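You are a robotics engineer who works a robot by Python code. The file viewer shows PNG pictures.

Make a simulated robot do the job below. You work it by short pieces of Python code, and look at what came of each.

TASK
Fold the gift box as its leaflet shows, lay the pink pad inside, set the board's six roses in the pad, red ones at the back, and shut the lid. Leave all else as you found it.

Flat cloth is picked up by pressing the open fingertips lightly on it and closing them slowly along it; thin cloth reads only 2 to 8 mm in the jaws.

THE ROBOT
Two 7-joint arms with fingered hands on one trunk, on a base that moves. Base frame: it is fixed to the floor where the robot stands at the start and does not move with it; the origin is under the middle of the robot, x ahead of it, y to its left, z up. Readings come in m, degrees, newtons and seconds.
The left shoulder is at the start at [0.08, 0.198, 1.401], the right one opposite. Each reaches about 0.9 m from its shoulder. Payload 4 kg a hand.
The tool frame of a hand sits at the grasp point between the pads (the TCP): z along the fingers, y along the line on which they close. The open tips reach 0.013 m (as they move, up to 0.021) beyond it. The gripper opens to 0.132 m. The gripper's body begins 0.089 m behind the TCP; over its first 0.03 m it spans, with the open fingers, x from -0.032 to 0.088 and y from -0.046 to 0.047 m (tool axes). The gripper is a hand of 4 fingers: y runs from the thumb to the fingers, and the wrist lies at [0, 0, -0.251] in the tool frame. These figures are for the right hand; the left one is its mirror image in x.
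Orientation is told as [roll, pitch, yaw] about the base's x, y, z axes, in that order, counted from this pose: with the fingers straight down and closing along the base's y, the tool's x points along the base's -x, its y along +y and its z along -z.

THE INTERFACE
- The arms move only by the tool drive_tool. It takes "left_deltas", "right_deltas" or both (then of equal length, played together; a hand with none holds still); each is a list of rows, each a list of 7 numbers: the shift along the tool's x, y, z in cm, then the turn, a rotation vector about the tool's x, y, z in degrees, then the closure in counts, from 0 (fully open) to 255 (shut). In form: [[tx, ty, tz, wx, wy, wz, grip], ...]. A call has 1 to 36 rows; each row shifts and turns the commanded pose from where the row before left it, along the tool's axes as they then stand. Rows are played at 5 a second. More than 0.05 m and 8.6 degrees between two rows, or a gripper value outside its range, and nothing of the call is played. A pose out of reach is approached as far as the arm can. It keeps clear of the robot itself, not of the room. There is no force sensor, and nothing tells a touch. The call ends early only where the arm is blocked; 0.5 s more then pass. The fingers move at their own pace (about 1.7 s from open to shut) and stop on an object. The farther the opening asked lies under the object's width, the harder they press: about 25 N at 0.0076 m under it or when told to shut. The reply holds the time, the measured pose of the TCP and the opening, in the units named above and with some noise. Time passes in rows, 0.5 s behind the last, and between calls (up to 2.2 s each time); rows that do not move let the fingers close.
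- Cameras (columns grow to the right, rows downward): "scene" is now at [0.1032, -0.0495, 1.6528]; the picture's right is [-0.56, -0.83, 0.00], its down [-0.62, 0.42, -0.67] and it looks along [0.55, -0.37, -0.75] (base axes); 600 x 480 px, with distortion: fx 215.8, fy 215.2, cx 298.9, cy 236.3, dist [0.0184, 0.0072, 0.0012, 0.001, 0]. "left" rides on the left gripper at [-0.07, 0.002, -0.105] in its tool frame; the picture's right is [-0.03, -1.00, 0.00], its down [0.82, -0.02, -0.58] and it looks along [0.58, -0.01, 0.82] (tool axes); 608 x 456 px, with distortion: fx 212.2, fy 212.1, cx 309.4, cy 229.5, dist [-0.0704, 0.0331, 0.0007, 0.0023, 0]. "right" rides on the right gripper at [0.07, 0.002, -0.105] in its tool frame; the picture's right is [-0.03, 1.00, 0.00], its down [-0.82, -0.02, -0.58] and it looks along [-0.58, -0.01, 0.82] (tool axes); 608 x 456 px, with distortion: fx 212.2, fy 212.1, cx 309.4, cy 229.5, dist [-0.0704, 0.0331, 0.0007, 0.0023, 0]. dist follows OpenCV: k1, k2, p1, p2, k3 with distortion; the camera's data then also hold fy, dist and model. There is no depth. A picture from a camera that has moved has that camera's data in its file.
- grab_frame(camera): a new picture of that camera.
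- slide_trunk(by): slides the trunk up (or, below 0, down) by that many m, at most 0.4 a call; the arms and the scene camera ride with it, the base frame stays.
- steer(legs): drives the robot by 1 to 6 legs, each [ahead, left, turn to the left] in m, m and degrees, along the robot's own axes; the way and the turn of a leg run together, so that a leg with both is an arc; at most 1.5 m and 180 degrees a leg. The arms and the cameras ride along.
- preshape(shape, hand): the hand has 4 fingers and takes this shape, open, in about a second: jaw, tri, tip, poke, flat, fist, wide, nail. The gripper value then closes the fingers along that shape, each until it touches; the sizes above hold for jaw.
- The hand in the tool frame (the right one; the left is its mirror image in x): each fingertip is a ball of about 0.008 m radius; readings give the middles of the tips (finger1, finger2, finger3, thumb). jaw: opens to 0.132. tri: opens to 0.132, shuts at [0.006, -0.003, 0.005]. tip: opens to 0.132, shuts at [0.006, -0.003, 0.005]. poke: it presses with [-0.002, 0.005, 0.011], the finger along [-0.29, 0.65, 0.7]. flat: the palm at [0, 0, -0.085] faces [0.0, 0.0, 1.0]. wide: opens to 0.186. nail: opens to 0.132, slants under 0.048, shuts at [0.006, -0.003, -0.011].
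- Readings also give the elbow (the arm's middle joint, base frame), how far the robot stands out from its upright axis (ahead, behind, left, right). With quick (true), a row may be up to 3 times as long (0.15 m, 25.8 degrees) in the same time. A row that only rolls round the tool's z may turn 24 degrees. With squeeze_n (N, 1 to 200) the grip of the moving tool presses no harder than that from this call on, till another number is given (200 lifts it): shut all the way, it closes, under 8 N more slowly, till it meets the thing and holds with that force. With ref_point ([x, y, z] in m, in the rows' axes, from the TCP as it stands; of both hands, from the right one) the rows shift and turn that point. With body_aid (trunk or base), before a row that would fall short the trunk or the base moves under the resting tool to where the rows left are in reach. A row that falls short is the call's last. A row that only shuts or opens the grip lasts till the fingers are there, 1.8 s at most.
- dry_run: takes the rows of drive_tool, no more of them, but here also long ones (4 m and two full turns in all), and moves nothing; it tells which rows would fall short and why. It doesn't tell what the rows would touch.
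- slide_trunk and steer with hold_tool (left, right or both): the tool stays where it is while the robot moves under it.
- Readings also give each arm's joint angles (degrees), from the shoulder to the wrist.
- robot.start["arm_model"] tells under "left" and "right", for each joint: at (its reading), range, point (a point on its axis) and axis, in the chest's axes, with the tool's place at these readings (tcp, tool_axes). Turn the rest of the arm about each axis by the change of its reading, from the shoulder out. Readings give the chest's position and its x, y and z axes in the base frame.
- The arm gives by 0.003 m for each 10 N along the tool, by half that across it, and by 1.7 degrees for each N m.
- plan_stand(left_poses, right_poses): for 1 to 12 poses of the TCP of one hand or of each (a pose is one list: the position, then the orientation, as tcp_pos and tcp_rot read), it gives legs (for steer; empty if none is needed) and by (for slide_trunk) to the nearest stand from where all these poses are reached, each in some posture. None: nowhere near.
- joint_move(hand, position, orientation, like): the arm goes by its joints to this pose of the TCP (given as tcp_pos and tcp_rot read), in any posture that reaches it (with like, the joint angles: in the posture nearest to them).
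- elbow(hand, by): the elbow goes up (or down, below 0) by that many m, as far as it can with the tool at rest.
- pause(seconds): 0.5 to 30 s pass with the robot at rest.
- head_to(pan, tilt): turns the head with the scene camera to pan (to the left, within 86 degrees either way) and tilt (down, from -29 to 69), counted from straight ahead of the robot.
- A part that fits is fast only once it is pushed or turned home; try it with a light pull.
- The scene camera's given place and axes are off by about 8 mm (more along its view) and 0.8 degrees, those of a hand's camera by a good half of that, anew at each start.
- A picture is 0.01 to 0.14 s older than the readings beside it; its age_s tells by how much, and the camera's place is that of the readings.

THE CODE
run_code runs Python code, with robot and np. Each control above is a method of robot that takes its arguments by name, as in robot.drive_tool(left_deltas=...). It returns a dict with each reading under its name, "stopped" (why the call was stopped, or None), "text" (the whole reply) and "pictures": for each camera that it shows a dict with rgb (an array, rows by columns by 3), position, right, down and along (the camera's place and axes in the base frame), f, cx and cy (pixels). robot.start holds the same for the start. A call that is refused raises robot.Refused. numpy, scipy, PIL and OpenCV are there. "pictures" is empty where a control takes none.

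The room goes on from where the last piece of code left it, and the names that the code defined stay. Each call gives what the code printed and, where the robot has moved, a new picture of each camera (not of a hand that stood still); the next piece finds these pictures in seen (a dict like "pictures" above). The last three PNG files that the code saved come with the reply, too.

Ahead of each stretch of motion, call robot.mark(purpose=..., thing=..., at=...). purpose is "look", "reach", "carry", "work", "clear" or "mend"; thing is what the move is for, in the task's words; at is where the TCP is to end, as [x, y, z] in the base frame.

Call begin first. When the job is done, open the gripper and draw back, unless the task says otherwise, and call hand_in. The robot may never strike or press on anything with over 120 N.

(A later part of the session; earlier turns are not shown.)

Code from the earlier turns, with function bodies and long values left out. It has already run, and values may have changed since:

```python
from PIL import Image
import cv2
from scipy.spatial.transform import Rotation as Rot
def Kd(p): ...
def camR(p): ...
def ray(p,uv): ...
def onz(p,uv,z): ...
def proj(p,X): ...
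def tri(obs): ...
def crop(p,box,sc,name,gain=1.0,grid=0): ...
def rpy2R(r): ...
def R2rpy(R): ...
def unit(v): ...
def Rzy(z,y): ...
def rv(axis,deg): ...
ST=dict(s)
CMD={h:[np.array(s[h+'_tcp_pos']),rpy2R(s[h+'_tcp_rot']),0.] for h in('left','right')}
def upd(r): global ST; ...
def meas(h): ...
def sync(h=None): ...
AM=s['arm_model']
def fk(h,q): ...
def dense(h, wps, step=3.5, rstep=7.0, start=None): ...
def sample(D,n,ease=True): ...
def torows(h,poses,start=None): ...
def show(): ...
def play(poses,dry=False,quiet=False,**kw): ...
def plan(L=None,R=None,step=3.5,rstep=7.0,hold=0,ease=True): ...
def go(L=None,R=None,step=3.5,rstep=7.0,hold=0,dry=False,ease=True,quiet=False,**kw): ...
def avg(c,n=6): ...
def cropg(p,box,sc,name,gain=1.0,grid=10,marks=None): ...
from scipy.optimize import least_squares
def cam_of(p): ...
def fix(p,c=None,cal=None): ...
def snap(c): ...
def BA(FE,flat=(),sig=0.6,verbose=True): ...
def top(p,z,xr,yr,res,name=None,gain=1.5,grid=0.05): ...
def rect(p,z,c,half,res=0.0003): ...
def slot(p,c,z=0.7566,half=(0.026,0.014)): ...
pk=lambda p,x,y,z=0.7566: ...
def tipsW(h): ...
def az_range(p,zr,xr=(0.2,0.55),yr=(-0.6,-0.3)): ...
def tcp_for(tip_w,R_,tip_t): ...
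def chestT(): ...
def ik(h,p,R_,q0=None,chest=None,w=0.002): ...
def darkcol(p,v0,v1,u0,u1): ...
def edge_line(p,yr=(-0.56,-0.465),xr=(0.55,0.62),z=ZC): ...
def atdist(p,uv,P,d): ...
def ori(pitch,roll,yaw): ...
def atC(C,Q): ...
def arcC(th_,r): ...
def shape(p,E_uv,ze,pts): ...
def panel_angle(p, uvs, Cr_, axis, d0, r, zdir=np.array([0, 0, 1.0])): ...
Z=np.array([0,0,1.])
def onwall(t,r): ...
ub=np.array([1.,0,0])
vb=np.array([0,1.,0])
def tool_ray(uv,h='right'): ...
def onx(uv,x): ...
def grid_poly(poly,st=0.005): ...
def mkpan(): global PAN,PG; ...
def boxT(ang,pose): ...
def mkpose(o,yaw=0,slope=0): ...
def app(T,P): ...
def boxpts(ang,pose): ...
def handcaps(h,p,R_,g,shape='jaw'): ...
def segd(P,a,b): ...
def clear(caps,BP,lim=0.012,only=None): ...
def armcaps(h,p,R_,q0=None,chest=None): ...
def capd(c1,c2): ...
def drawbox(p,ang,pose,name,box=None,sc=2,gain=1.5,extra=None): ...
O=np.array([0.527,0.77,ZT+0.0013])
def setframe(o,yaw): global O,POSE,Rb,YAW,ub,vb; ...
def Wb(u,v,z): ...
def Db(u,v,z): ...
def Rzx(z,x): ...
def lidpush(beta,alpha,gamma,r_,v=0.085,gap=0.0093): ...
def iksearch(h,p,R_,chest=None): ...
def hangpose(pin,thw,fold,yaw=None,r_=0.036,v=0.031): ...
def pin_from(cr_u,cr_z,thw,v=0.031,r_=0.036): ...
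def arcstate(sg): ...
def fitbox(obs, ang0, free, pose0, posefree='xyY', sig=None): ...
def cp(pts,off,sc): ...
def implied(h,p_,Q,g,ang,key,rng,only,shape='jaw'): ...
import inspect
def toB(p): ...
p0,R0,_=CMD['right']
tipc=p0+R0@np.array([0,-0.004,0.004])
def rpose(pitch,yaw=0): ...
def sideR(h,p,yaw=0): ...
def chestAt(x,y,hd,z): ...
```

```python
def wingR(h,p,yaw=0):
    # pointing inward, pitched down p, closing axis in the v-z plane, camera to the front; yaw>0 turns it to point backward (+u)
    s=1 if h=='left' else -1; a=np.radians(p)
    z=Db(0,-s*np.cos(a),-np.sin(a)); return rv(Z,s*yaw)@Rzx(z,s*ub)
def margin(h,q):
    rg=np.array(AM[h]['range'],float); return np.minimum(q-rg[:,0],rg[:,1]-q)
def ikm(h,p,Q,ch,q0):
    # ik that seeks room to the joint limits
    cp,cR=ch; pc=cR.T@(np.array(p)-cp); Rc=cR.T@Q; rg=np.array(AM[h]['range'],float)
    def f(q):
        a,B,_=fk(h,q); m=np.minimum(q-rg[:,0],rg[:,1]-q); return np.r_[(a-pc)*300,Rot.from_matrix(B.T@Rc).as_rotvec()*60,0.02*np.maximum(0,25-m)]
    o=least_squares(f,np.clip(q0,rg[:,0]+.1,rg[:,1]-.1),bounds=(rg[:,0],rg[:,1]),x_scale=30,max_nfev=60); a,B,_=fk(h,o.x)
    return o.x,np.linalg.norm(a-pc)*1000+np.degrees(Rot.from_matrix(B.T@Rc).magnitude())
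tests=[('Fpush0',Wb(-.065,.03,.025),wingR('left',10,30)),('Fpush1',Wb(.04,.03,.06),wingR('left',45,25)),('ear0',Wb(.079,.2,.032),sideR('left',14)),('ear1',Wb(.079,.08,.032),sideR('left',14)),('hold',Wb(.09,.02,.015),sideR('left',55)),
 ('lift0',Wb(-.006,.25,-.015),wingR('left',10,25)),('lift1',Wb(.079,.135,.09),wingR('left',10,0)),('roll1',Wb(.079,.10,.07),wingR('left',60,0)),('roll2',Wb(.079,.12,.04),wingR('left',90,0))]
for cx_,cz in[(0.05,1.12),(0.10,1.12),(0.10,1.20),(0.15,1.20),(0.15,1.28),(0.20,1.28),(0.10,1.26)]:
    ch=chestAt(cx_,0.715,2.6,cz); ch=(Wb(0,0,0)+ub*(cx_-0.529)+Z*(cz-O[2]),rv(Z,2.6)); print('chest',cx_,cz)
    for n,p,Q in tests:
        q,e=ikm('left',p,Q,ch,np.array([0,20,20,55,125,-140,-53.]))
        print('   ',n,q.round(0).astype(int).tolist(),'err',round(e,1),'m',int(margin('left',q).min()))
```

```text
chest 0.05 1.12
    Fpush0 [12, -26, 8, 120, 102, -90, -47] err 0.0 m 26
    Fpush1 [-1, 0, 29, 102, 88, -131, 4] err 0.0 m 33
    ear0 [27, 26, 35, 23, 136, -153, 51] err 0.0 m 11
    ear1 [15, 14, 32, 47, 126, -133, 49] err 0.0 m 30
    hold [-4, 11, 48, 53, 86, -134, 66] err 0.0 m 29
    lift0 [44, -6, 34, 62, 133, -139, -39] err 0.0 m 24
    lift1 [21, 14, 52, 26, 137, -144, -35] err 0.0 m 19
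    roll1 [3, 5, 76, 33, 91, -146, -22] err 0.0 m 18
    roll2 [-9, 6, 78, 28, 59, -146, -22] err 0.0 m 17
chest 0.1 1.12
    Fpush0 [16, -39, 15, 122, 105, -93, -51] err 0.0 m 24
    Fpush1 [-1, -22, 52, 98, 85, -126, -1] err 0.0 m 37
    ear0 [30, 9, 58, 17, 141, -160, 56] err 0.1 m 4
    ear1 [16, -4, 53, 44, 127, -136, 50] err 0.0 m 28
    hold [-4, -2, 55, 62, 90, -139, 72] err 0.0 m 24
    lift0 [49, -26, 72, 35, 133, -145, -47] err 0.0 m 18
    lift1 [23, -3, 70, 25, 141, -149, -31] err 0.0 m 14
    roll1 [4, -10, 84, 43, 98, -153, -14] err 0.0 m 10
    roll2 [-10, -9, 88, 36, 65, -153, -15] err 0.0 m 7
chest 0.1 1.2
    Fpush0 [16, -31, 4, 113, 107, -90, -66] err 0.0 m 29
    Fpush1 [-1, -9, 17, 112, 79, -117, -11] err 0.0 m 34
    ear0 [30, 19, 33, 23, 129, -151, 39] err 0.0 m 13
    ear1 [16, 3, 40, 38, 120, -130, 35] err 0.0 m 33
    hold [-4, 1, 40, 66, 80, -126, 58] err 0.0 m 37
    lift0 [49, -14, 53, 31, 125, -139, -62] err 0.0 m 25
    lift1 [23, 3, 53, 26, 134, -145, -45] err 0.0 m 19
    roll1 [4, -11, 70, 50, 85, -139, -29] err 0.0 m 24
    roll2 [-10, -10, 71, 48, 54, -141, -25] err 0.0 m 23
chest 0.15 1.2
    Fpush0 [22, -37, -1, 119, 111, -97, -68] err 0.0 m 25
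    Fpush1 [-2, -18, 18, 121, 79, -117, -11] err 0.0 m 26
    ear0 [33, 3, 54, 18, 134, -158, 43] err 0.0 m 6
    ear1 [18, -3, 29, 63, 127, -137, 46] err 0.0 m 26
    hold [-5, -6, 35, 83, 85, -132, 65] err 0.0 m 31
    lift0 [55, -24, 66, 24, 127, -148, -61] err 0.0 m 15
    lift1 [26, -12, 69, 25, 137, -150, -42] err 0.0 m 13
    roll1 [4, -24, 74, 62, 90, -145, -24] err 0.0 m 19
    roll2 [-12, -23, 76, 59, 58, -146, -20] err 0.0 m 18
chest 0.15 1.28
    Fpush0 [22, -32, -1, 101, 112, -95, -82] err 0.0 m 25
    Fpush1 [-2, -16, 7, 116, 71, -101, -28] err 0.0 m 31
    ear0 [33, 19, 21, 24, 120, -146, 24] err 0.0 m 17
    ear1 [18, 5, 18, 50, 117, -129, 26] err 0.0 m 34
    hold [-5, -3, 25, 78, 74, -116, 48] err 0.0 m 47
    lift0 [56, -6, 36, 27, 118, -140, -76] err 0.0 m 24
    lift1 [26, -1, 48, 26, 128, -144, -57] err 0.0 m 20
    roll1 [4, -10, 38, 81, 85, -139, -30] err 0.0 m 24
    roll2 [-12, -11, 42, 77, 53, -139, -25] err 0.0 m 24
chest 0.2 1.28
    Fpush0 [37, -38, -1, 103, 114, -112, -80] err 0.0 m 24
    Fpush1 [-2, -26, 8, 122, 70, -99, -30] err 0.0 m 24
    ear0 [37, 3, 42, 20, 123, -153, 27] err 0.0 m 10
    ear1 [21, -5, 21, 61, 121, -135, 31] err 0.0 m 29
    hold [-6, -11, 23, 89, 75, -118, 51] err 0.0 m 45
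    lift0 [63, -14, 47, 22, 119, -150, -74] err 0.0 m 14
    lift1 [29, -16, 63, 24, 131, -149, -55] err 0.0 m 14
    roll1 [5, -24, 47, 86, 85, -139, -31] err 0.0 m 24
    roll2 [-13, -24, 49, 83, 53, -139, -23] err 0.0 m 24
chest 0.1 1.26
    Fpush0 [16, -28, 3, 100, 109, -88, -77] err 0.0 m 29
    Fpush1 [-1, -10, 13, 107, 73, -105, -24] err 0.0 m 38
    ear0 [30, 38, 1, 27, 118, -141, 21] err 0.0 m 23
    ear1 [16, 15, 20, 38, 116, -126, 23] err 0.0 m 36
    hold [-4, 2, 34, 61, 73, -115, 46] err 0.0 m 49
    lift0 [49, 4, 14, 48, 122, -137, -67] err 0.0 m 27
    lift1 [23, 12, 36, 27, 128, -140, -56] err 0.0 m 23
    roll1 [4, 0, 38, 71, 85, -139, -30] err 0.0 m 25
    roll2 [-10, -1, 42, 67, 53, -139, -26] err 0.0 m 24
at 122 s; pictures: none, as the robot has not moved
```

```python
Lw1=[(*lidpush(109,24,2,.105,.078),255),(*lidpush(113,26,4,.096,.076),255)]
Rw1=[(*rpose(36),255)]
Lw2=[(*lidpush(117,27,6,.090,.076),255)]
pr_,Qr_=rpose(36)
Rw2=[(pr_+Db(-.3,-.5,1)*.03,Qr_,255),(Wb(0.055,-.17,.085),ori(34,0,0),255),(Wb(0.04,-.33,.15),ori(25,0,0),255)]
Lw3=[(*lidpush(b,a,g,r_,.076),255) for b,a,g,r_ in[(123,29,9,.087),(129,31,12,.084),(135,33,15,.082),(140,34,18,.080)]]
for (p,Q,g),b in zip(Lw1+Lw2+Lw3,(109,113,117,123,129,135,140)):
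    q,e,ea,ac=armcaps('left',p,Q); print(b,q.round(0),round(e,1),clear(handcaps('left',p,Q,255)+ac,boxpts({'F':33,'B':b-1,'L':2},POSE),0.010))
for (p,Q,g),b in zip(Rw1+Rw2,(113,114,116,140)):
    q,e,ea,ac=armcaps('right',p,Q); print('R',b,q.round(0),round(e,1),clear(handcaps('right',p,Q,255)+ac,boxpts({'F':36,'B':b-1,'L':3},POSE),0.02))
r=go(L=Lw1+Lw2+Lw3,dry=True); r=go(R=Rw1+Rw2,dry=True)
```

```text
109 [  13.   23.   10.   63.  135. -134.  -54.] 0.0 {'B': (6.9, '-t2'), 'L': (-0.7, '-t3')}
113 [  12.   25.    9.   61.  136. -136.  -59.] 0.0 {'B': (4.3, '-t2'), 'L': (-0.9, '-t3')}
117 [  12.   26.    8.   60.  136. -138.  -63.] 0.0 {'B': (2.1, '-t3'), 'L': (-1.0, '-t3')}
123 [  11.   26.    8.   60.  137. -141.  -67.] 0.0 {'B': (0.8, '-t3'), 'L': (-1.0, '-t3'), 'EBl': (5.9, 'cam')}
129 [  10.   27.    7.   60.  138. -145.  -71.] 0.0 {'B': (-0.4, '-t3'), 'L': (-1.1, '-t3'), 'EBl': (4.3, 'cam')}
135 [  10.   27.    7.   61.  138. -148.  -75.] 0.0 {'B': (-1.1, '-t3'), 'L': (-1.1, '-t3'), 'EBl': (7.0, 'cam')}
140 [   9.   27.    7.   62.  138. -151.  -78.] 0.0 {'B': (-1.3, '-t3'), 'L': (-1.3, '-t3'), 'EBl': (8.6, 'cam')}
R 113 [-20. -15.  37.  96. 149.  97. 154.] 0.0 {'base': (-5.9, '+t3'), 'B': (6.9, '+f1'), 'L': (5.2, '+f1'), 'bench': (-4.0, '-t3')}
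R 114 [-18. -16.  40.  98. 147. 103. 150.] 0.0 {'base': (19.3, '-t3'), 'B': (12.3, '+f2'), 'L': (-0.5, '+f1')}
R 116 [ 10. -14.  49.  94. 155. 121. 115.] 0.0 {'Dr': (8.1, '+f1')}
R 140 [ 26.  10.  58.  60. 145. 140.  88.] 0.0 {}
every row is in reach
left fingertips at the last pose, as now bent (base frame): [[0.624, 0.814, 0.82], [0.639, 0.795, 0.848], [0.646, 0.792, 0.842], [0.632, 0.812, 0.815]]
every row is in reach
right fingertips at the last pose, as now bent (base frame): [[0.591, 0.42, 0.908], [0.593, 0.384, 0.908], [0.584, 0.384, 0.906], [0.582, 0.42, 0.907]]
at 122 s; pictures: scene
```

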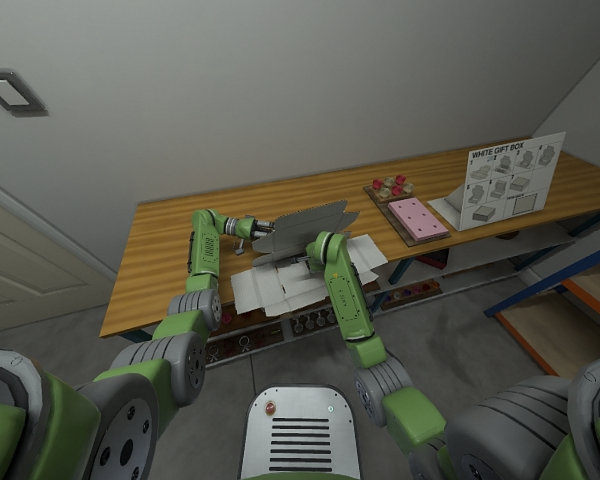

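```python
Lw1=[(*lidpush(109,25,2,.105,.078),255),(*lidpush(113,28,4,.096,.076),255)]
Lw2=[(*lidpush(117,31,6,.090,.076),255)]
Lw3=[(*lidpush(b,a,g,r_,.076),255) for b,a,g,r_ in[(123,33,9,.087),(129,35,12,.084),(135,36,15,.082),(140,37,18,.080)]]
Rw2=[(pr_+Db(-.7,-.4,1)*.035,Qr_,255),(Wb(0.035,-.17,.085),ori(34,0,0),255),(Wb(0.03,-.33,.15),ori(25,0,0),255)]
robot.mark(purpose='work',thing='back wall of the gift box',at=Lw3[-1][0].tolist())
P1=plan(Lw1,Rw1,step=1.0,rstep=3.5,ease=False)
sv={h:list(CMD[h]) for h in CMD}
for h in P1: CMD[h]=list(P1[h][-1])
P2=plan(Lw2,Rw2,step=4.2)
for h in P2: CMD[h]=list(P2[h][-1])
P3=plan(Lw3,None,step=1.2,rstep=5); P3['right']=[P2['right'][-1]]*len(P3['left'])
for h in sv: CMD[h]=sv[h]
PP={h:P1[h]+P2[h]+P3[h] for h in('left','right')}; print(len(P1['left']),len(P2['left']),len(P3['left']))
r=play(PP)
ps=avg('scene',4); drawbox(ps,{'F':33,'B':138,'L':2},POSE,'s.png',(190,160,430,350),5,1.3)
```

```text
4 10 7
left [0.6354 0.8057 0.8332] [15.9 29.8 96.7] open 0.0 err mm [-2.5 -0.6 -1.1] deg 95.8 q [8.3, 27.1, 8.1, 62.2, 139.9, -155.2, -74.1]
right [0.5734 0.4013 0.9125] [ -1.5 -25.3 -99.8] open 0.0003 err mm [-0.4 -2.2  1.4] deg 95.9 q [26.6, 8.6, 58.9, 61.8, 143.2, 143.1, 86.2]
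t 127.3 base [0.1332, 0.9281, -18.4] chest [0.1336, 0.9281, 1.1739]
at 127 s; pictures: scene, right, left, s.png
```

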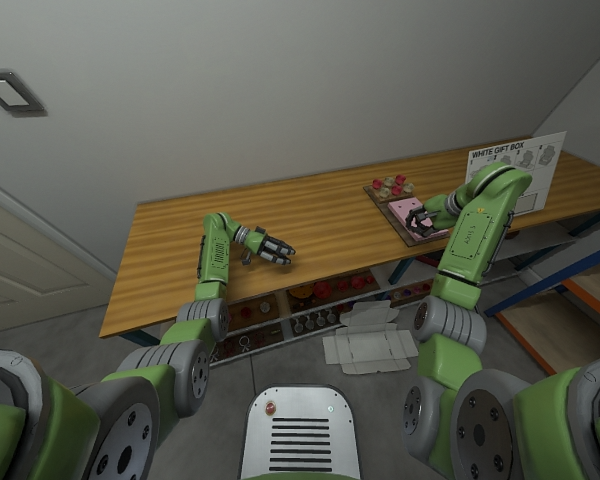

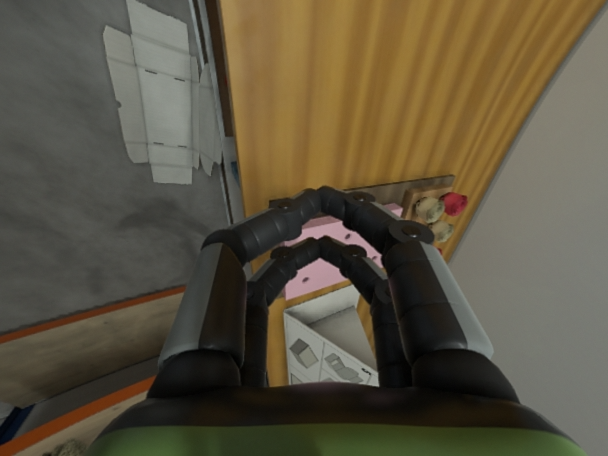

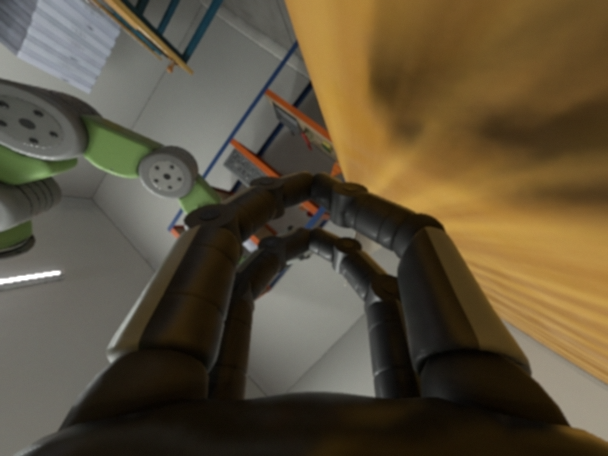

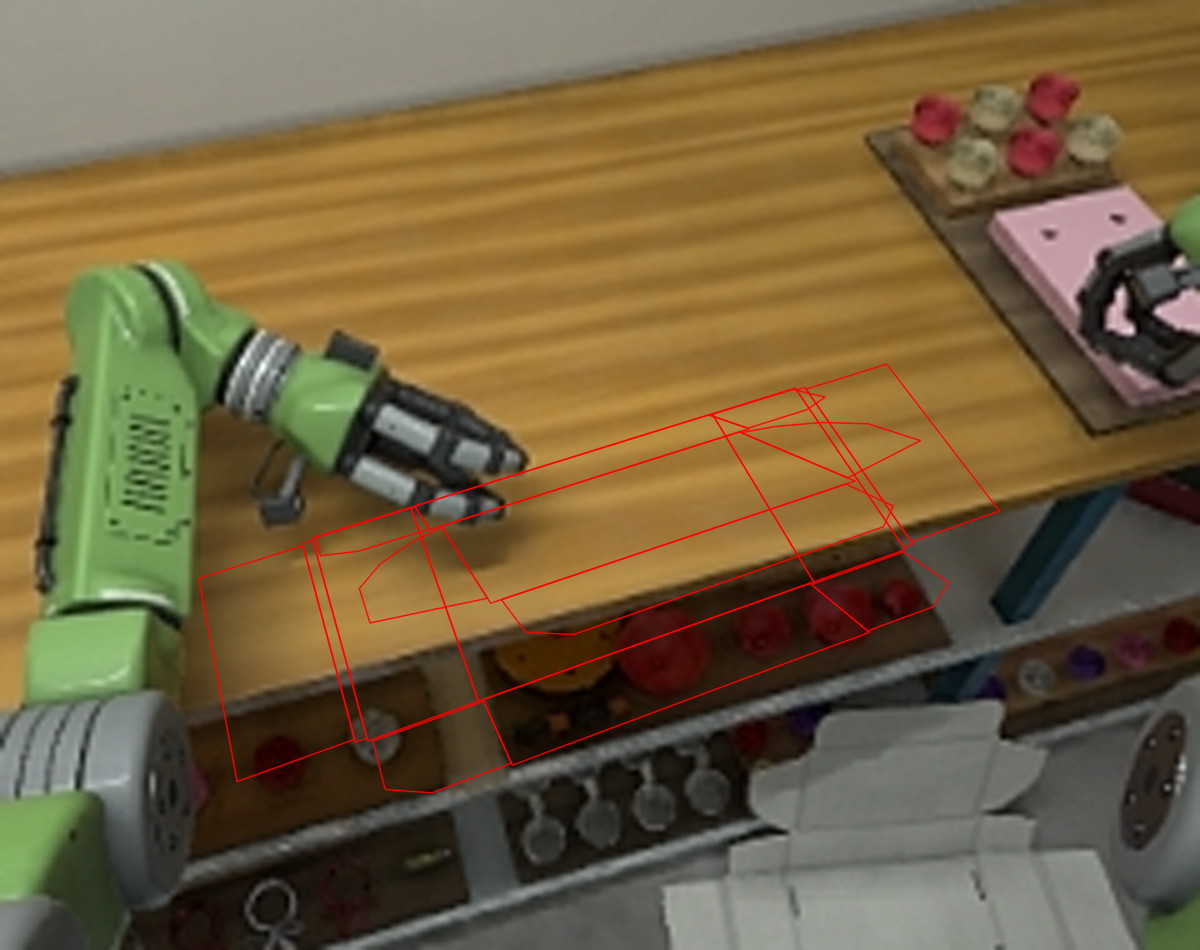

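```python
R0=np.diag([-1.,1,-1])
show()
ps=avg('scene',6); pr=avg('right',4)
cropg(ps,(300,270,440,400),8,'s.png',1.6)
cropg(pr,(80,0,280,220),5,'r.png',1.6)
Image.fromarray(cv2.resize(np.clip(ps['rgb']*1.4,0,255).astype('u1'),None,fx=2,fy=2,interpolation=cv2.INTER_CUBIC)).save('s2.png')
```

```text
left [0.6354 0.8057 0.8332] [ 63.5  46.8 125.4] open 0.0 err mm [-2.5 -0.6 -1.1] deg 0.2 q [8.3, 27.1, 8.1, 62.2, 139.9, -155.2, -74.1]
right [0.5734 0.4013 0.9125] [ 25.1   0.  -87.4] open 0.0003 err mm [-0.4 -2.2  1.4] deg 0.1 q [26.6, 8.6, 58.9, 61.8, 143.2, 143.1, 86.2]
t 127.3 base [0.1332, 0.9281, -18.4] chest [0.1336, 0.9281, 1.1739]
at 127 s; pictures: s.png, r.png, s2.png
```

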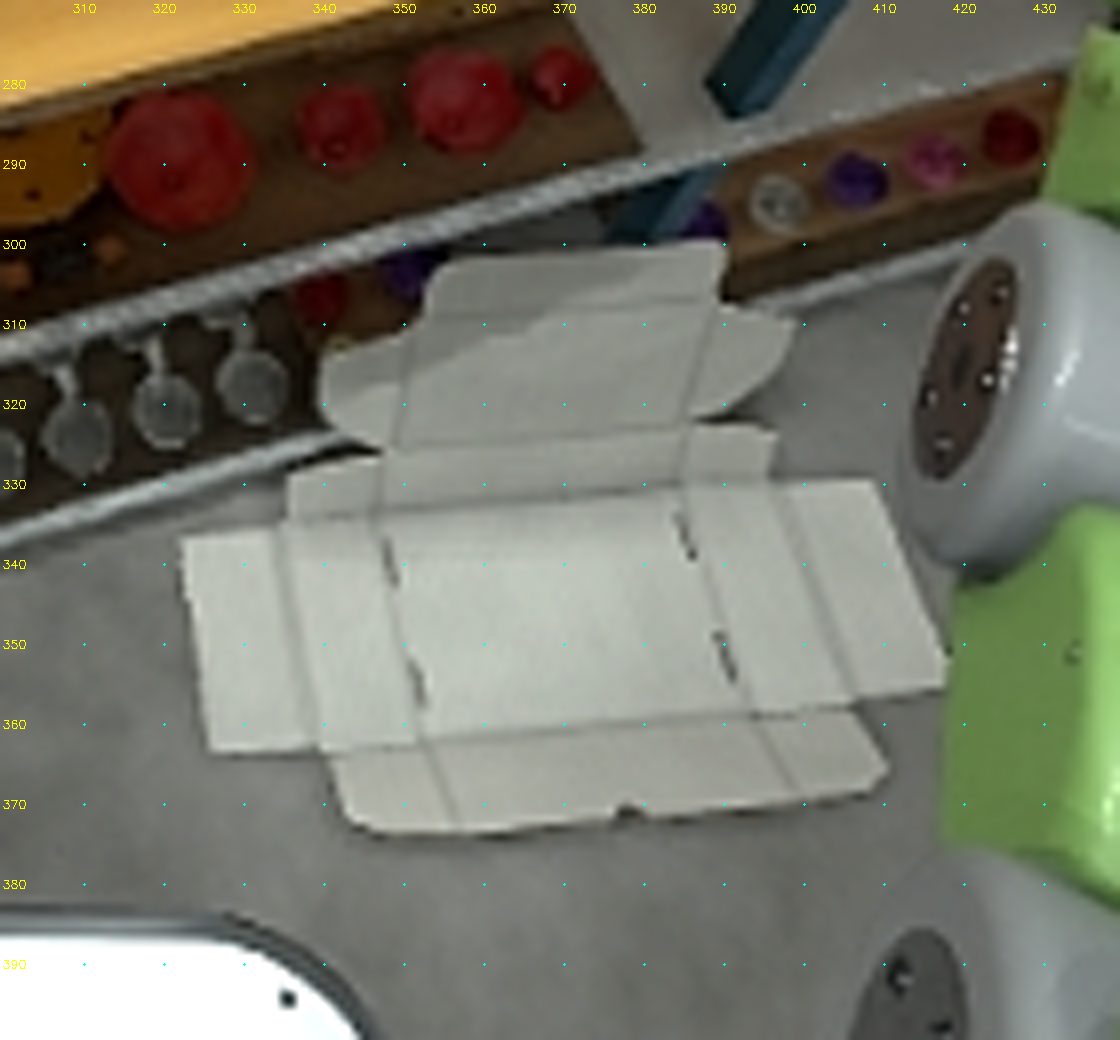

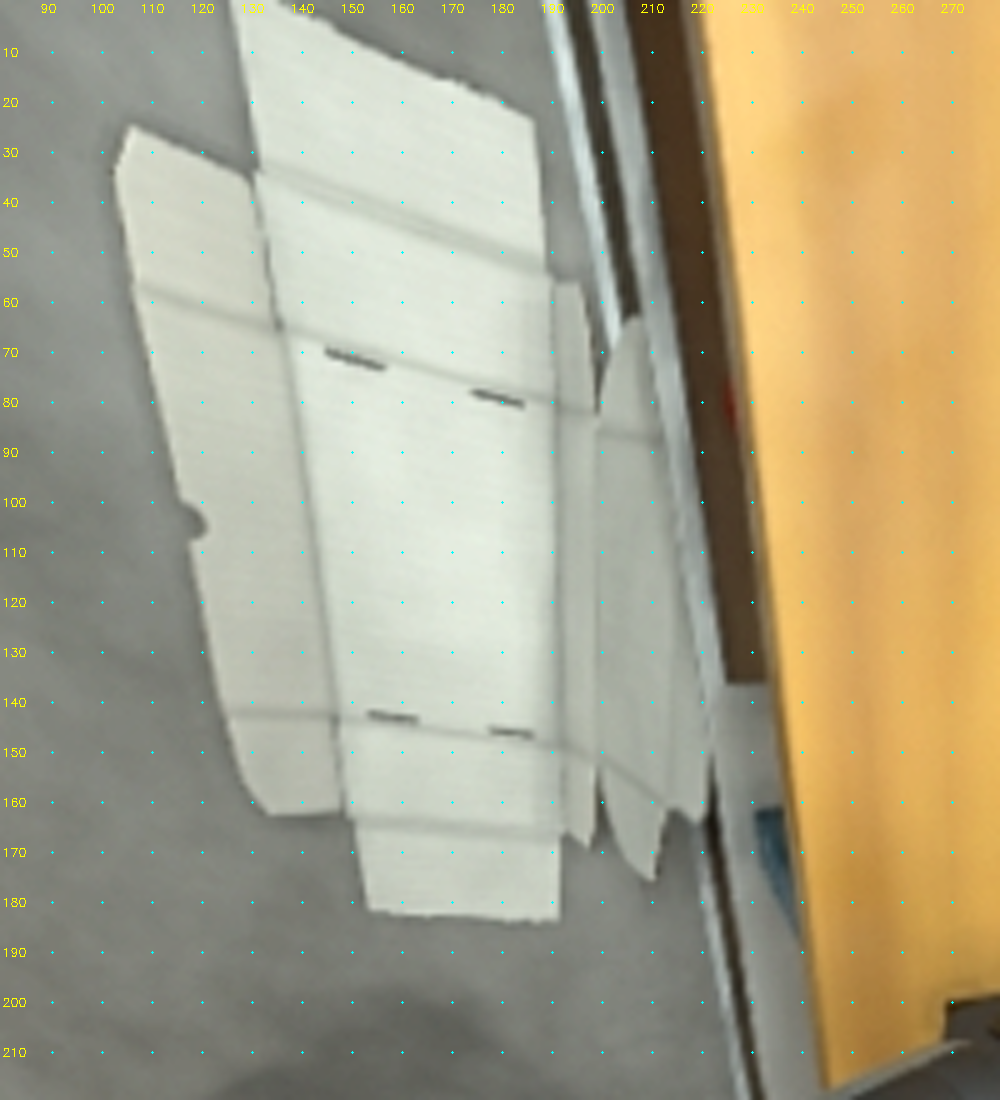

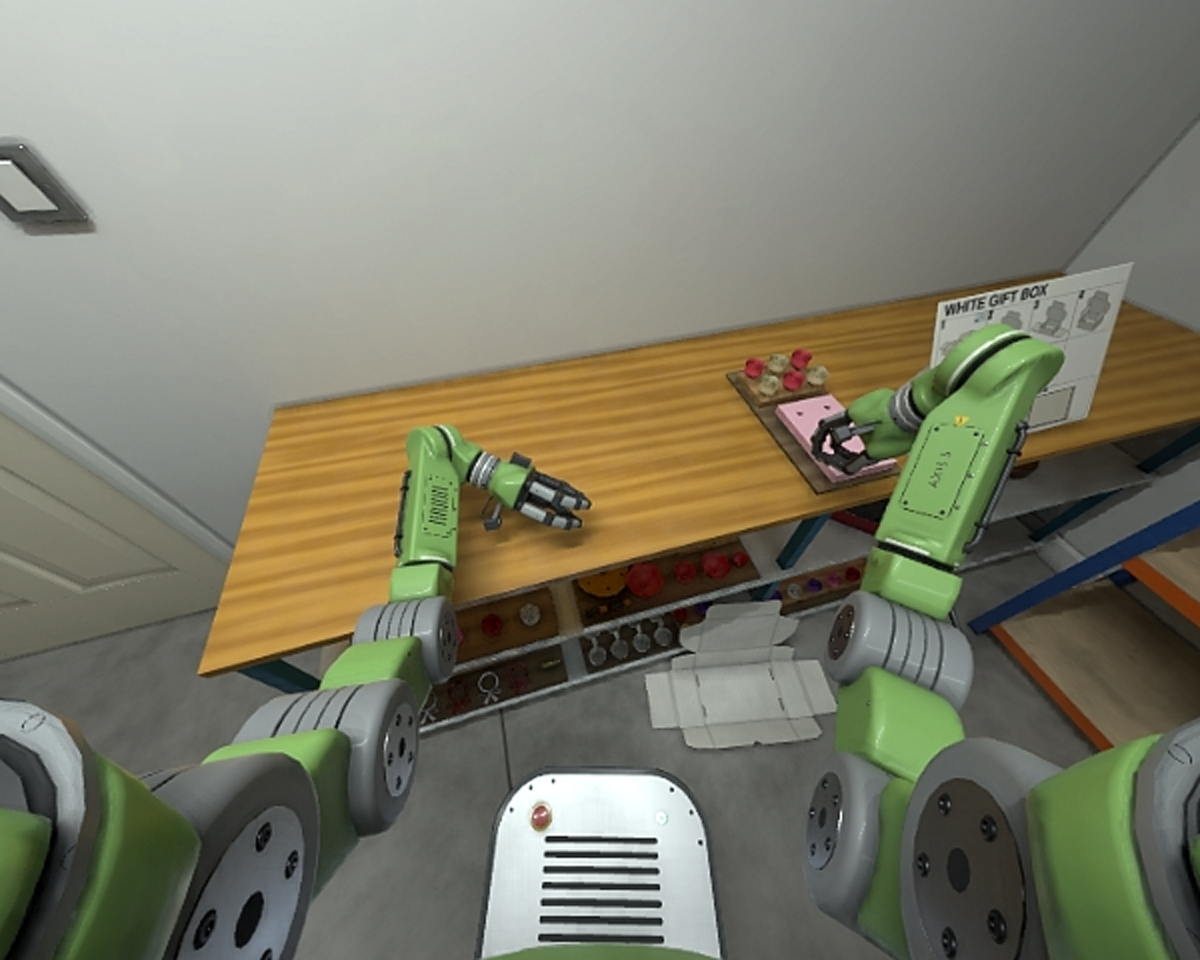

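```python
obs=[(ps,'Il',(.154,.276),(322.3,336.6)),(ps,'Il',(.004,.276),(325.7,363.6)),(ps,'Ir',(.154,-.276),(408.3,329.4)),(ps,'Ir',(.004,-.276),(418,355.3)),
(ps,'EFl',(-.07,.167),(345.5,373.5)),(ps,'EFl',(-.052,.192),(342,370.5)),(ps,'EFr',(-.052,-.192),(410.3,365.5)),(ps,'EFr',(-.07,-.167),(408.5,368.5)),
(ps,'T',(.4525,.085),(356,301.7)),(ps,'T',(.4525,-.085),(388.5,299.3)),(ps,'Dl',(.3555,.174),(339,314)),(ps,'Dr',(.3555,-.174),(399,309.3)),
(pr,'Ir',(.004,-.276),(153.5,181.5)),(pr,'Ir',(.154,-.276),(191.3,183.5)),(pr,'Il',(.154,.276),(186,23)),(pr,'EFl',(-.052,.192),(106,24.5)),(pr,'EFr',(-.052,-.192),(133,162.3)),(pr,'Dr',(.3555,-.174),(210,175.5)),(pr,'EBr',(.21,-.192),(197.3,169)),(pr,'EBl',(.21,.192),(195.5,56))]
obs=[(a,b,c,np.array(d,float)) for a,b,c,d in obs]
psF,angF,TF=fitbox(obs,{'F':30,'B':60},['F','B','L'],(0.35,0.5,0.001,-8,0,0),'xyzY')
drawbox(ps,angF,TF,'s.png',(300,270,440,400),7,1.5); drawbox(pr,angF,TF,'r.png',(80,0,280,220),4,1.5)
for k,T in boxT(angF,TF).items():
    poly=np.array(PAN[k][3]); 
    if k in('base','F','T','L'): print(k,app(T,np.c_[poly,np.zeros(len(poly))]).round(3).tolist())
```

```text
pose [  0.3404   0.418   -0.0124 -12.8195   0.       0.    ] {'F': 36.9, 'B': 69.6, 'L': 3.9} res [0.3 0.9 0.3 1.1 1.8 0.9 0.5 0.1 0.8 0.6 0.6 0.1 1.3 0.7 0.9 0.3 1.1 0.2 0.5 0.1]
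base [[0.313, 0.299, -0.012], [0.467, 0.264, -0.012], [0.522, 0.502, -0.012], [0.367, 0.537, -0.012]]
F [[0.314, 0.302, -0.012], [0.367, 0.534, -0.012], [0.311, 0.547, 0.031], [0.258, 0.315, 0.031]]
L [[0.495, 0.269, 0.056], [0.537, 0.259, 0.202], [0.586, 0.476, 0.202], [0.544, 0.486, 0.056]]
T [[0.538, 0.265, 0.202], [0.552, 0.263, 0.249], [0.562, 0.28, 0.268], [0.6, 0.446, 0.268], [0.598, 0.466, 0.249], [0.585, 0.47, 0.202]]
at 127 s; pictures: s.png, r.png
```

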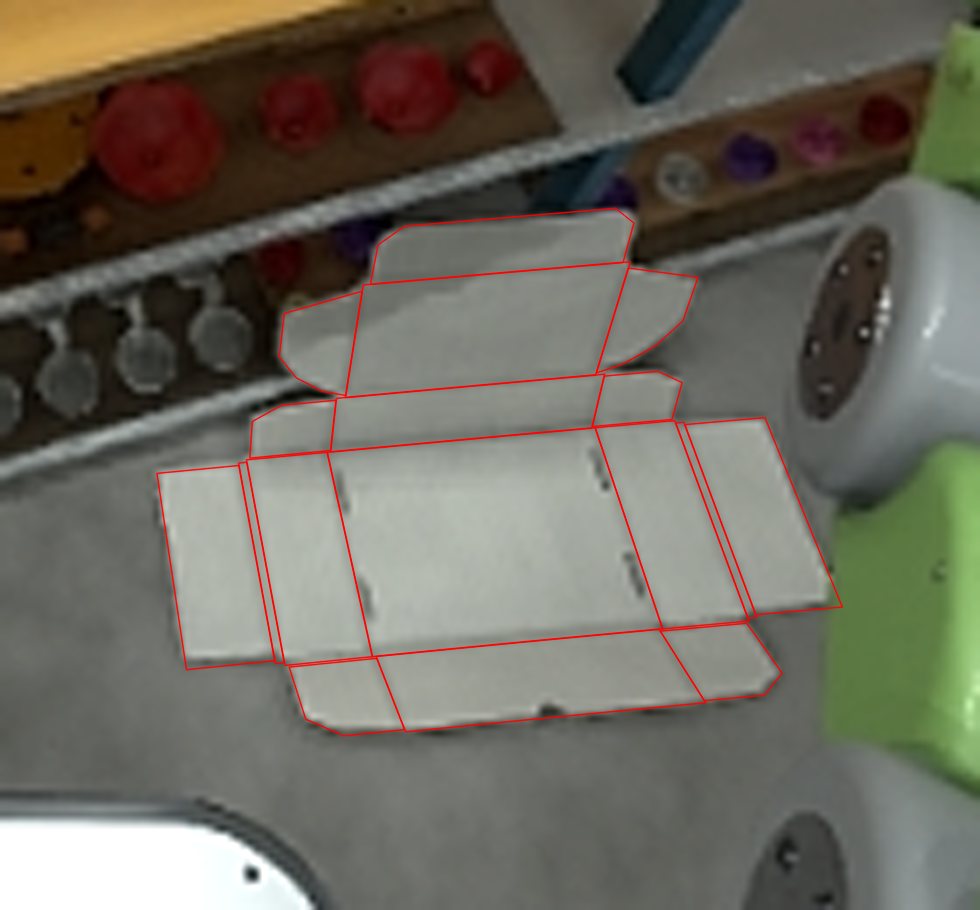

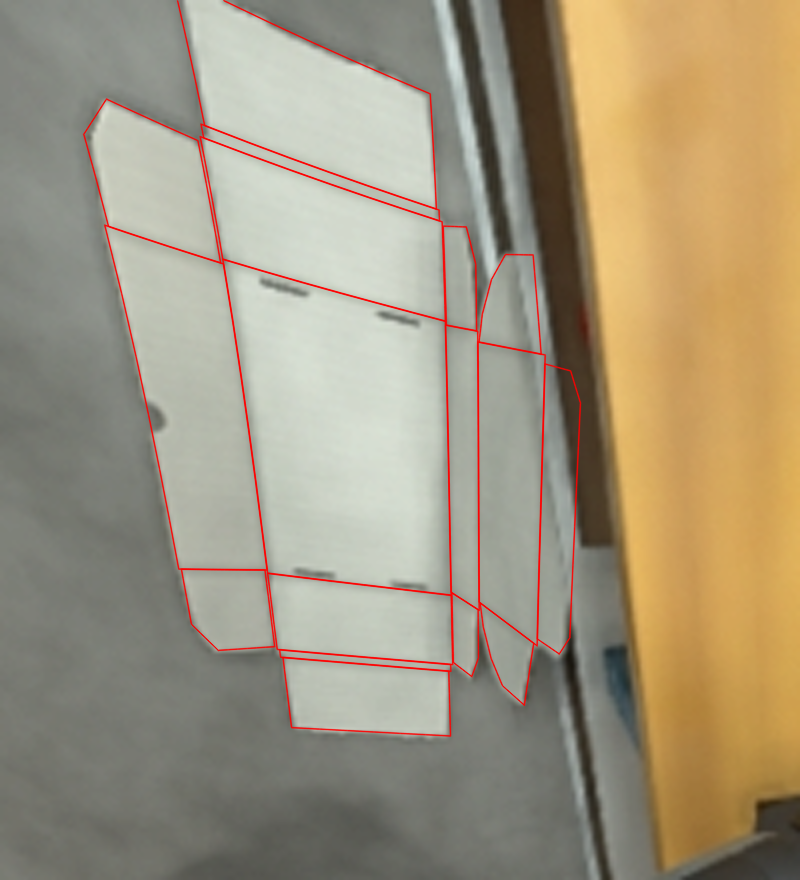

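```python
pl=avg('left',4)
Image.fromarray(cv2.resize(np.clip(pl['rgb']*1.5,0,255).astype('u1'),None,fx=2,fy=2,interpolation=cv2.INTER_CUBIC)).save('l.png')
Image.fromarray(cv2.resize(np.clip(pr['rgb']*1.5,0,255).astype('u1'),None,fx=2,fy=2,interpolation=cv2.INTER_CUBIC)).save('r.png')
cropg(ps,(150,250,450,480),4,'s.png',1.6,grid=20)
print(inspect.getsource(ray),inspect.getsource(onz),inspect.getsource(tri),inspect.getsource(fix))
for p in(ps,pl,pr): print(p['position'].round(3) if hasattr(p['position'],'round') else p['position'],np.round(p['along'],2),np.round(p['right'],2))
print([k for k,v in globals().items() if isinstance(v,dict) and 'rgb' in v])
```

```text
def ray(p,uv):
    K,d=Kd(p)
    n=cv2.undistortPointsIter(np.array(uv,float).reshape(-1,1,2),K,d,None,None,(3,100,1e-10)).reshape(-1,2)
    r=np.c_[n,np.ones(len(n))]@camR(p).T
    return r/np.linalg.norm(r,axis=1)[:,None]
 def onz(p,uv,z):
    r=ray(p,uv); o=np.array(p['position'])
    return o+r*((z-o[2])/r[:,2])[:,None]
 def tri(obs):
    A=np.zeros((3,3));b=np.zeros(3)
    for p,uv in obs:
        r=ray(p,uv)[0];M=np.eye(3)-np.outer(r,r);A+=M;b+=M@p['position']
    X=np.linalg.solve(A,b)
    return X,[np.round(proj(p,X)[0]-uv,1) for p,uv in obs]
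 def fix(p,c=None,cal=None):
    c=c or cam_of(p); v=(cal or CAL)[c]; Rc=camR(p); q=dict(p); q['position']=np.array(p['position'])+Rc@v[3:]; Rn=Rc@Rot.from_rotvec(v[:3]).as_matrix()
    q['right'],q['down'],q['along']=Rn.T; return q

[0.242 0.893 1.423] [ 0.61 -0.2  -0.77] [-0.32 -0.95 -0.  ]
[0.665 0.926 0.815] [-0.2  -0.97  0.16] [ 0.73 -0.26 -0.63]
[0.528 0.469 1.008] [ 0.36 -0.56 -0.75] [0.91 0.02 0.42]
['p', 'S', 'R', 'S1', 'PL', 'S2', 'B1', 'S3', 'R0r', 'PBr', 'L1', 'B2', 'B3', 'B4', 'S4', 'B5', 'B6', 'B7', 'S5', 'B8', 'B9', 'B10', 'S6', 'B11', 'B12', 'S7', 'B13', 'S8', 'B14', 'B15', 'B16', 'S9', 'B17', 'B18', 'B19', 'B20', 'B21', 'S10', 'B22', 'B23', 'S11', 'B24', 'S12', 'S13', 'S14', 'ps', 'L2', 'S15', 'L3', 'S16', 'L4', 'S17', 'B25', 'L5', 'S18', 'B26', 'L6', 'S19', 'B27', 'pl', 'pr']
at 127 s; pictures: l.png, r.png, s.png
```

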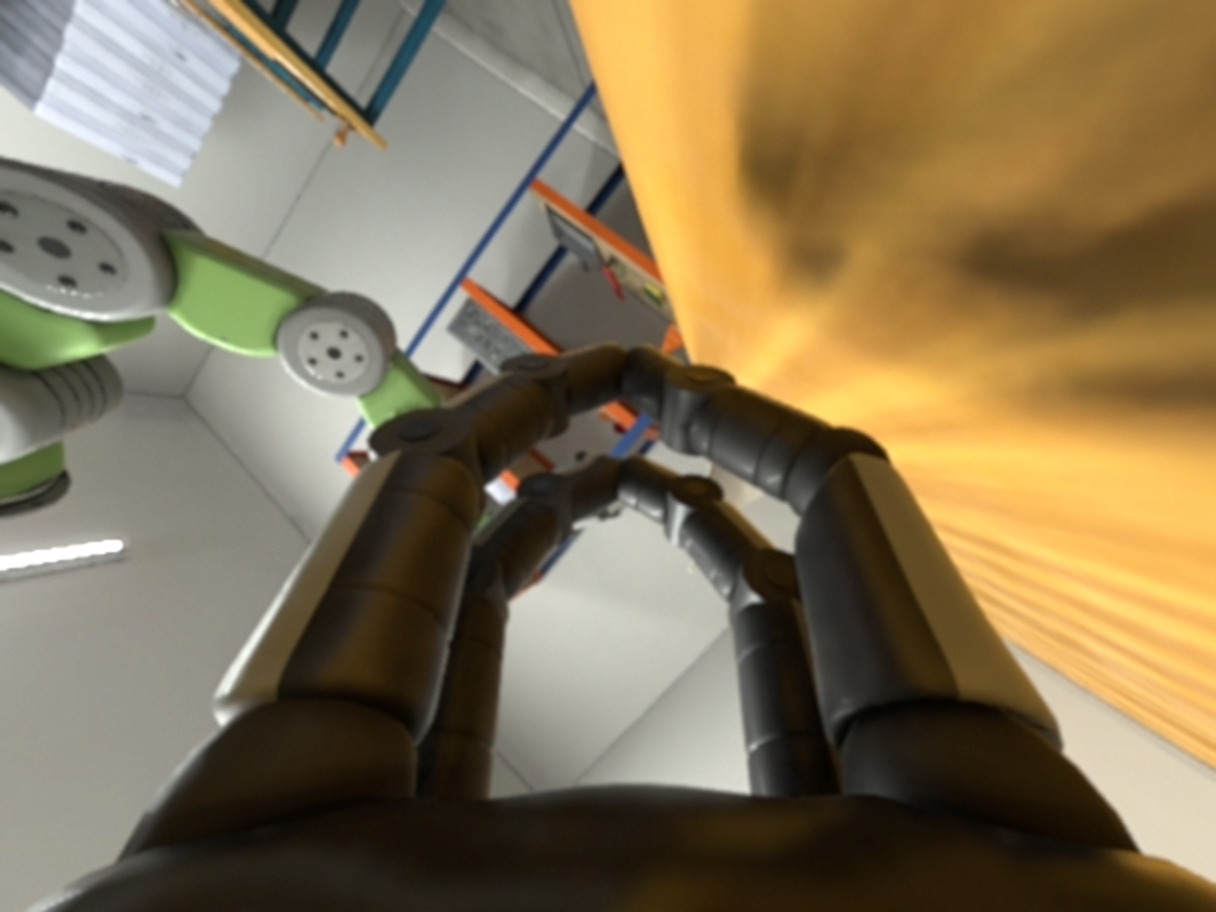

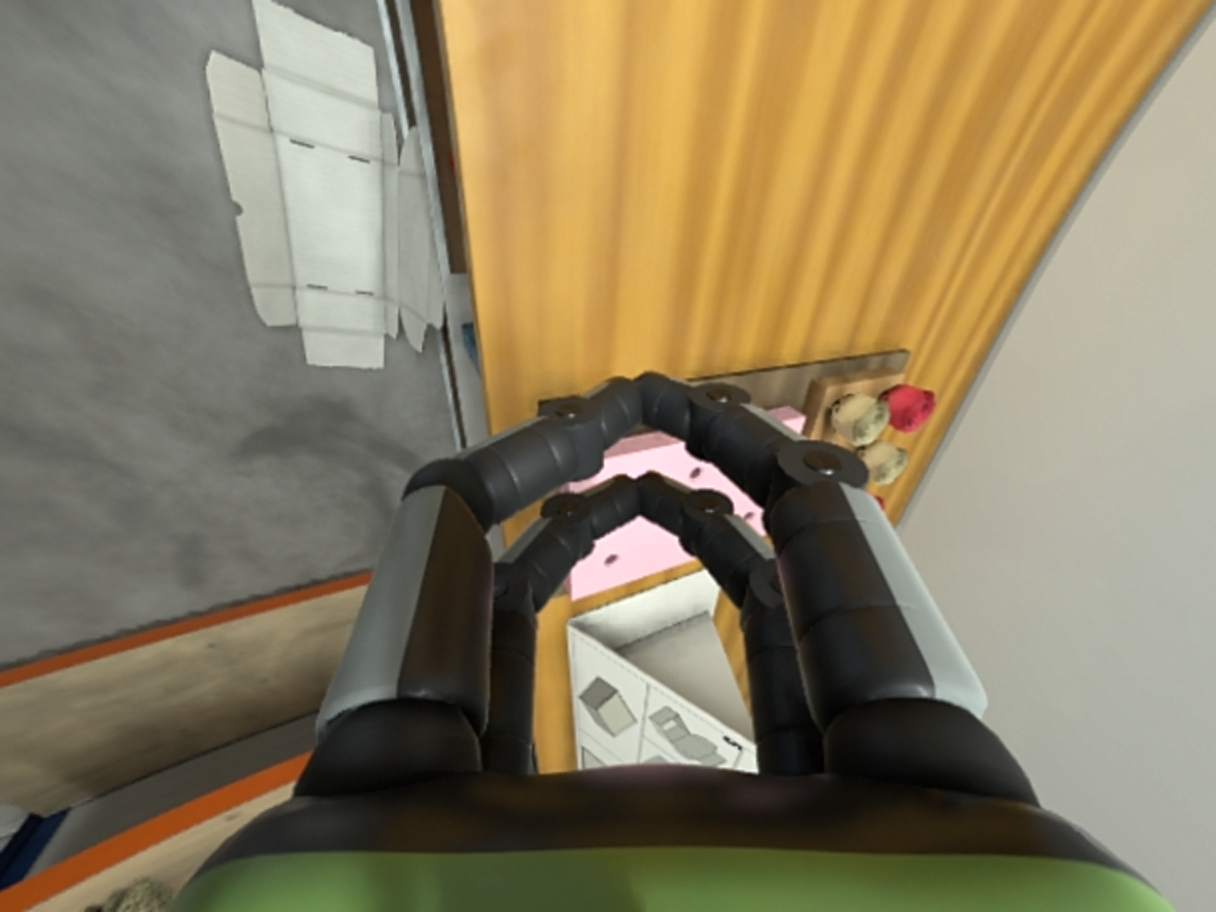

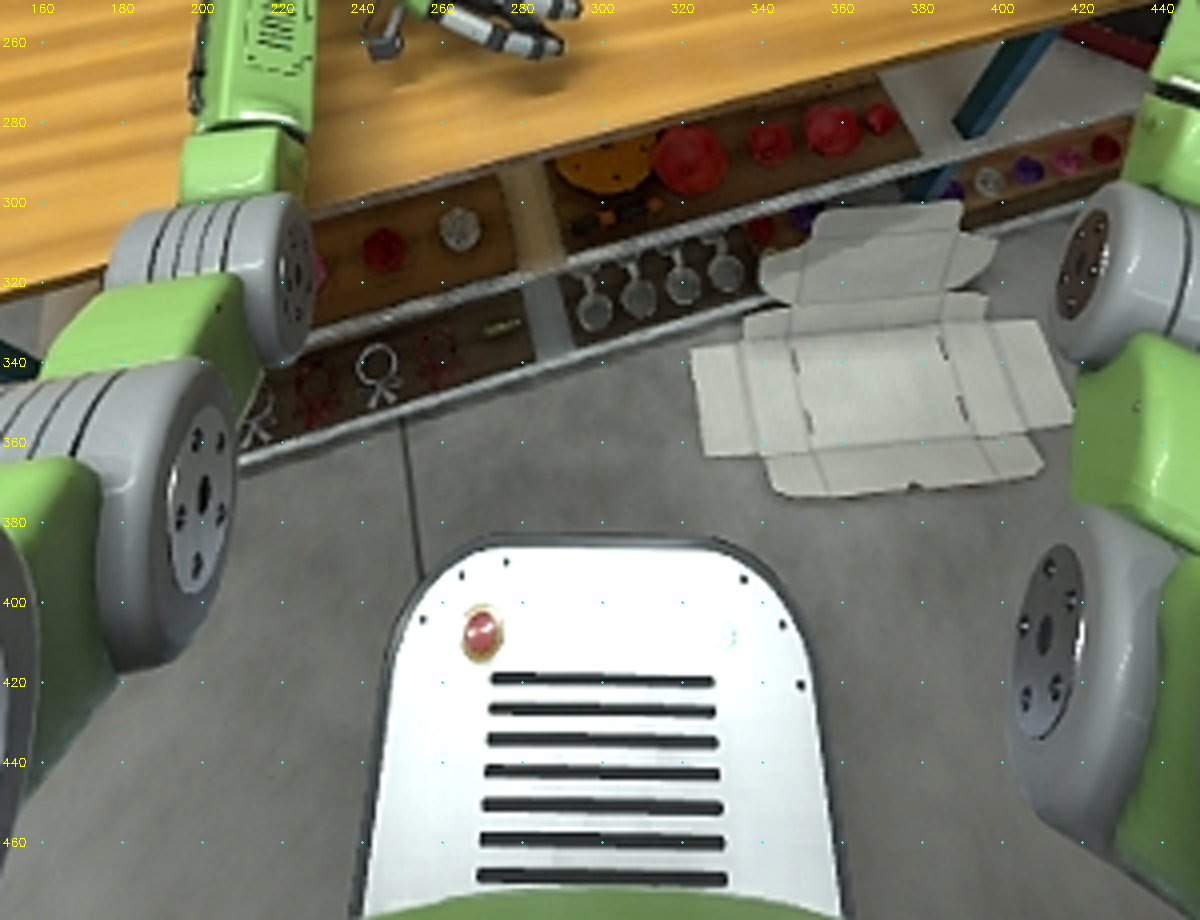

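```python
q=fix(pl)
print('floor/wall',onz(q,[(215,19),(250,40),(288,65)],0).round(2))
for uv in [(92,198),(165,70),(193,73),(222,1),(187,58),(90,93),(120,29),(18,55)]:
    r_=ray(q,uv)[0]; print(uv,'az',round(np.degrees(np.arctan2(r_[1],r_[0])),1),'el',round(np.degrees(np.arcsin(r_[2])),1))
qs=fix(ps); qr=fix(pr)
for z in(0.1,0.15,0.2,0.4,0.45,0.5):
    print(z,'upper',onz(qs,[(230,336),(300,316),(400,288)],z)[:,:2].round(3).tolist(),'lower',onz(qs,[(220,365),(300,337),(420,304)],z)[:,:2].round(3).tolist(),'R upper',onz(qr,[(201,5),(222,150)],z)[:,:2].round(3).tolist(),'R lower',onz(qr,[(190,5),(222,180)],z)[:,:2].round(3).tolist())
for z in(0.2,0.25,0.3): 
    P=onz(qs,[(300,383),(246,410),(354,412),(238,478),(362,478)],z); print(z,((P[:,:2]-[0.1332,0.9281])@rv(Z,-18.4)[:2,:2]).round(3).tolist())
```

```text
floor/wall [[-2.33 -1.14  0.  ]
 [-1.65 -1.08  0.  ]
 [-1.05 -1.08  0.  ]]
(92, 198) az -147.8 el 29.1
(165, 70) az -147.9 el 0.5
(193, 73) az -144.1 el -2.6
(222, 1) az -145.8 el -15.6
(187, 58) az -146.1 el -4.0
(90, 93) az -154.4 el 11.8
(120, 29) az -154.5 el 0.0
(18, 55) az -160.4 el 12.3
0.1 upper [[0.697, 1.171], [0.679, 0.754], [0.651, 0.069]] lower [[0.568, 1.237], [0.566, 0.791], [0.52, 0.016]] R upper [[0.597, 0.674], [0.577, 0.27]] R lower [[0.568, 0.67], [0.555, 0.15]]
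0.15 upper [[0.68, 1.161], [0.662, 0.759], [0.635, 0.1]] lower [[0.556, 1.224], [0.554, 0.795], [0.51, 0.049]] R upper [[0.593, 0.663], [0.574, 0.281]] R lower [[0.566, 0.659], [0.553, 0.168]]
0.2 upper [[0.662, 1.15], [0.646, 0.764], [0.62, 0.131]] lower [[0.544, 1.211], [0.541, 0.799], [0.499, 0.082]] R upper [[0.589, 0.652], [0.572, 0.292]] R lower [[0.563, 0.648], [0.552, 0.186]]
0.4 upper [[0.593, 1.109], [0.579, 0.786], [0.557, 0.256]] lower [[0.494, 1.16], [0.492, 0.814], [0.457, 0.215]] R upper [[0.573, 0.608], [0.56, 0.337]] R lower [[0.554, 0.605], [0.545, 0.257]]
0.45 upper [[0.576, 1.099], [0.563, 0.791], [0.542, 0.287]] lower [[0.481, 1.147], [0.48, 0.818], [0.446, 0.248]] R upper [[0.569, 0.597], [0.557, 0.348]] R lower [[0.551, 0.594], [0.543, 0.275]]
0.5 upper [[0.559, 1.088], [0.546, 0.796], [0.526, 0.318]] lower [[0.469, 1.134], [0.467, 0.822], [0.435, 0.281]] R upper [[0.565, 0.586], [0.554, 0.36]] R lower [[0.549, 0.583], [0.541, 0.293]]
0.2 [[0.229, 0.006], [0.132, 0.242], [0.129, -0.229], [-0.059, 0.238], [-0.055, -0.227]]
0.25 [[0.224, 0.005], [0.131, 0.232], [0.128, -0.22], [-0.052, 0.229], [-0.048, -0.218]]
0.3 [[0.219, 0.005], [0.13, 0.223], [0.127, -0.211], [-0.045, 0.219], [-0.042, -0.209]]
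at 127 s; pictures: none, as the robot has not moved
```

```python
pts=np.array([[-0.65,0.65,0],[-0.6,0.9,0],[-0.6,0.4,0],[-0.3,0.7,0],[-0.6,0.7,0.8]])
for k,v in list(globals().items()):
    if isinstance(v,dict) and 'rgb' in v and 'position' in v:
        Xc=(pts-np.array(v['position']))@camR(v); ok=(Xc[:,2]>0.05)&(np.abs(Xc[:,0]/Xc[:,2])<1.45)&(np.abs(Xc[:,1]/Xc[:,2])<1.1)
        if ok.any(): print(k,ok.astype(int),np.round(v['position'],2),np.round(v['along'],2))
```

```text
S1 [0 1 0 1 0] [0.1  0.05 1.65] [ 0.55  0.38 -0.74]
S2 [0 1 0 1 0] [0.1  0.17 1.66] [ 0.55  0.38 -0.74]
L1 [1 1 1 1 1] [0.49 0.36 1.13] [-0.58 -0.01 -0.82]
L2 [1 1 1 1 0] [0.69 1.28 1.02] [-0.02 -0.22 -0.97]
L3 [0 0 1 1 0] [0.81 1.08 0.91] [-0.01 -0.74 -0.68]
L4 [0 0 1 1 0] [0.81 0.93 0.9 ] [-0.   -0.74 -0.68]
L5 [0 0 1 1 0] [0.81 0.91 0.9 ] [-0.   -0.74 -0.67]
at 127 s; pictures: none, as the robot has not moved
```

```python
for k in('L1','L2','S2'):
    v=globals()[k]; cropg(v,(0,0,v['rgb'].shape[1],v['rgb'].shape[0]),2,k+'.png',1.5,grid=1000,marks=proj(v,pts))
```

```text
at 127 s; pictures: L1.png, L2.png, S2.png
```

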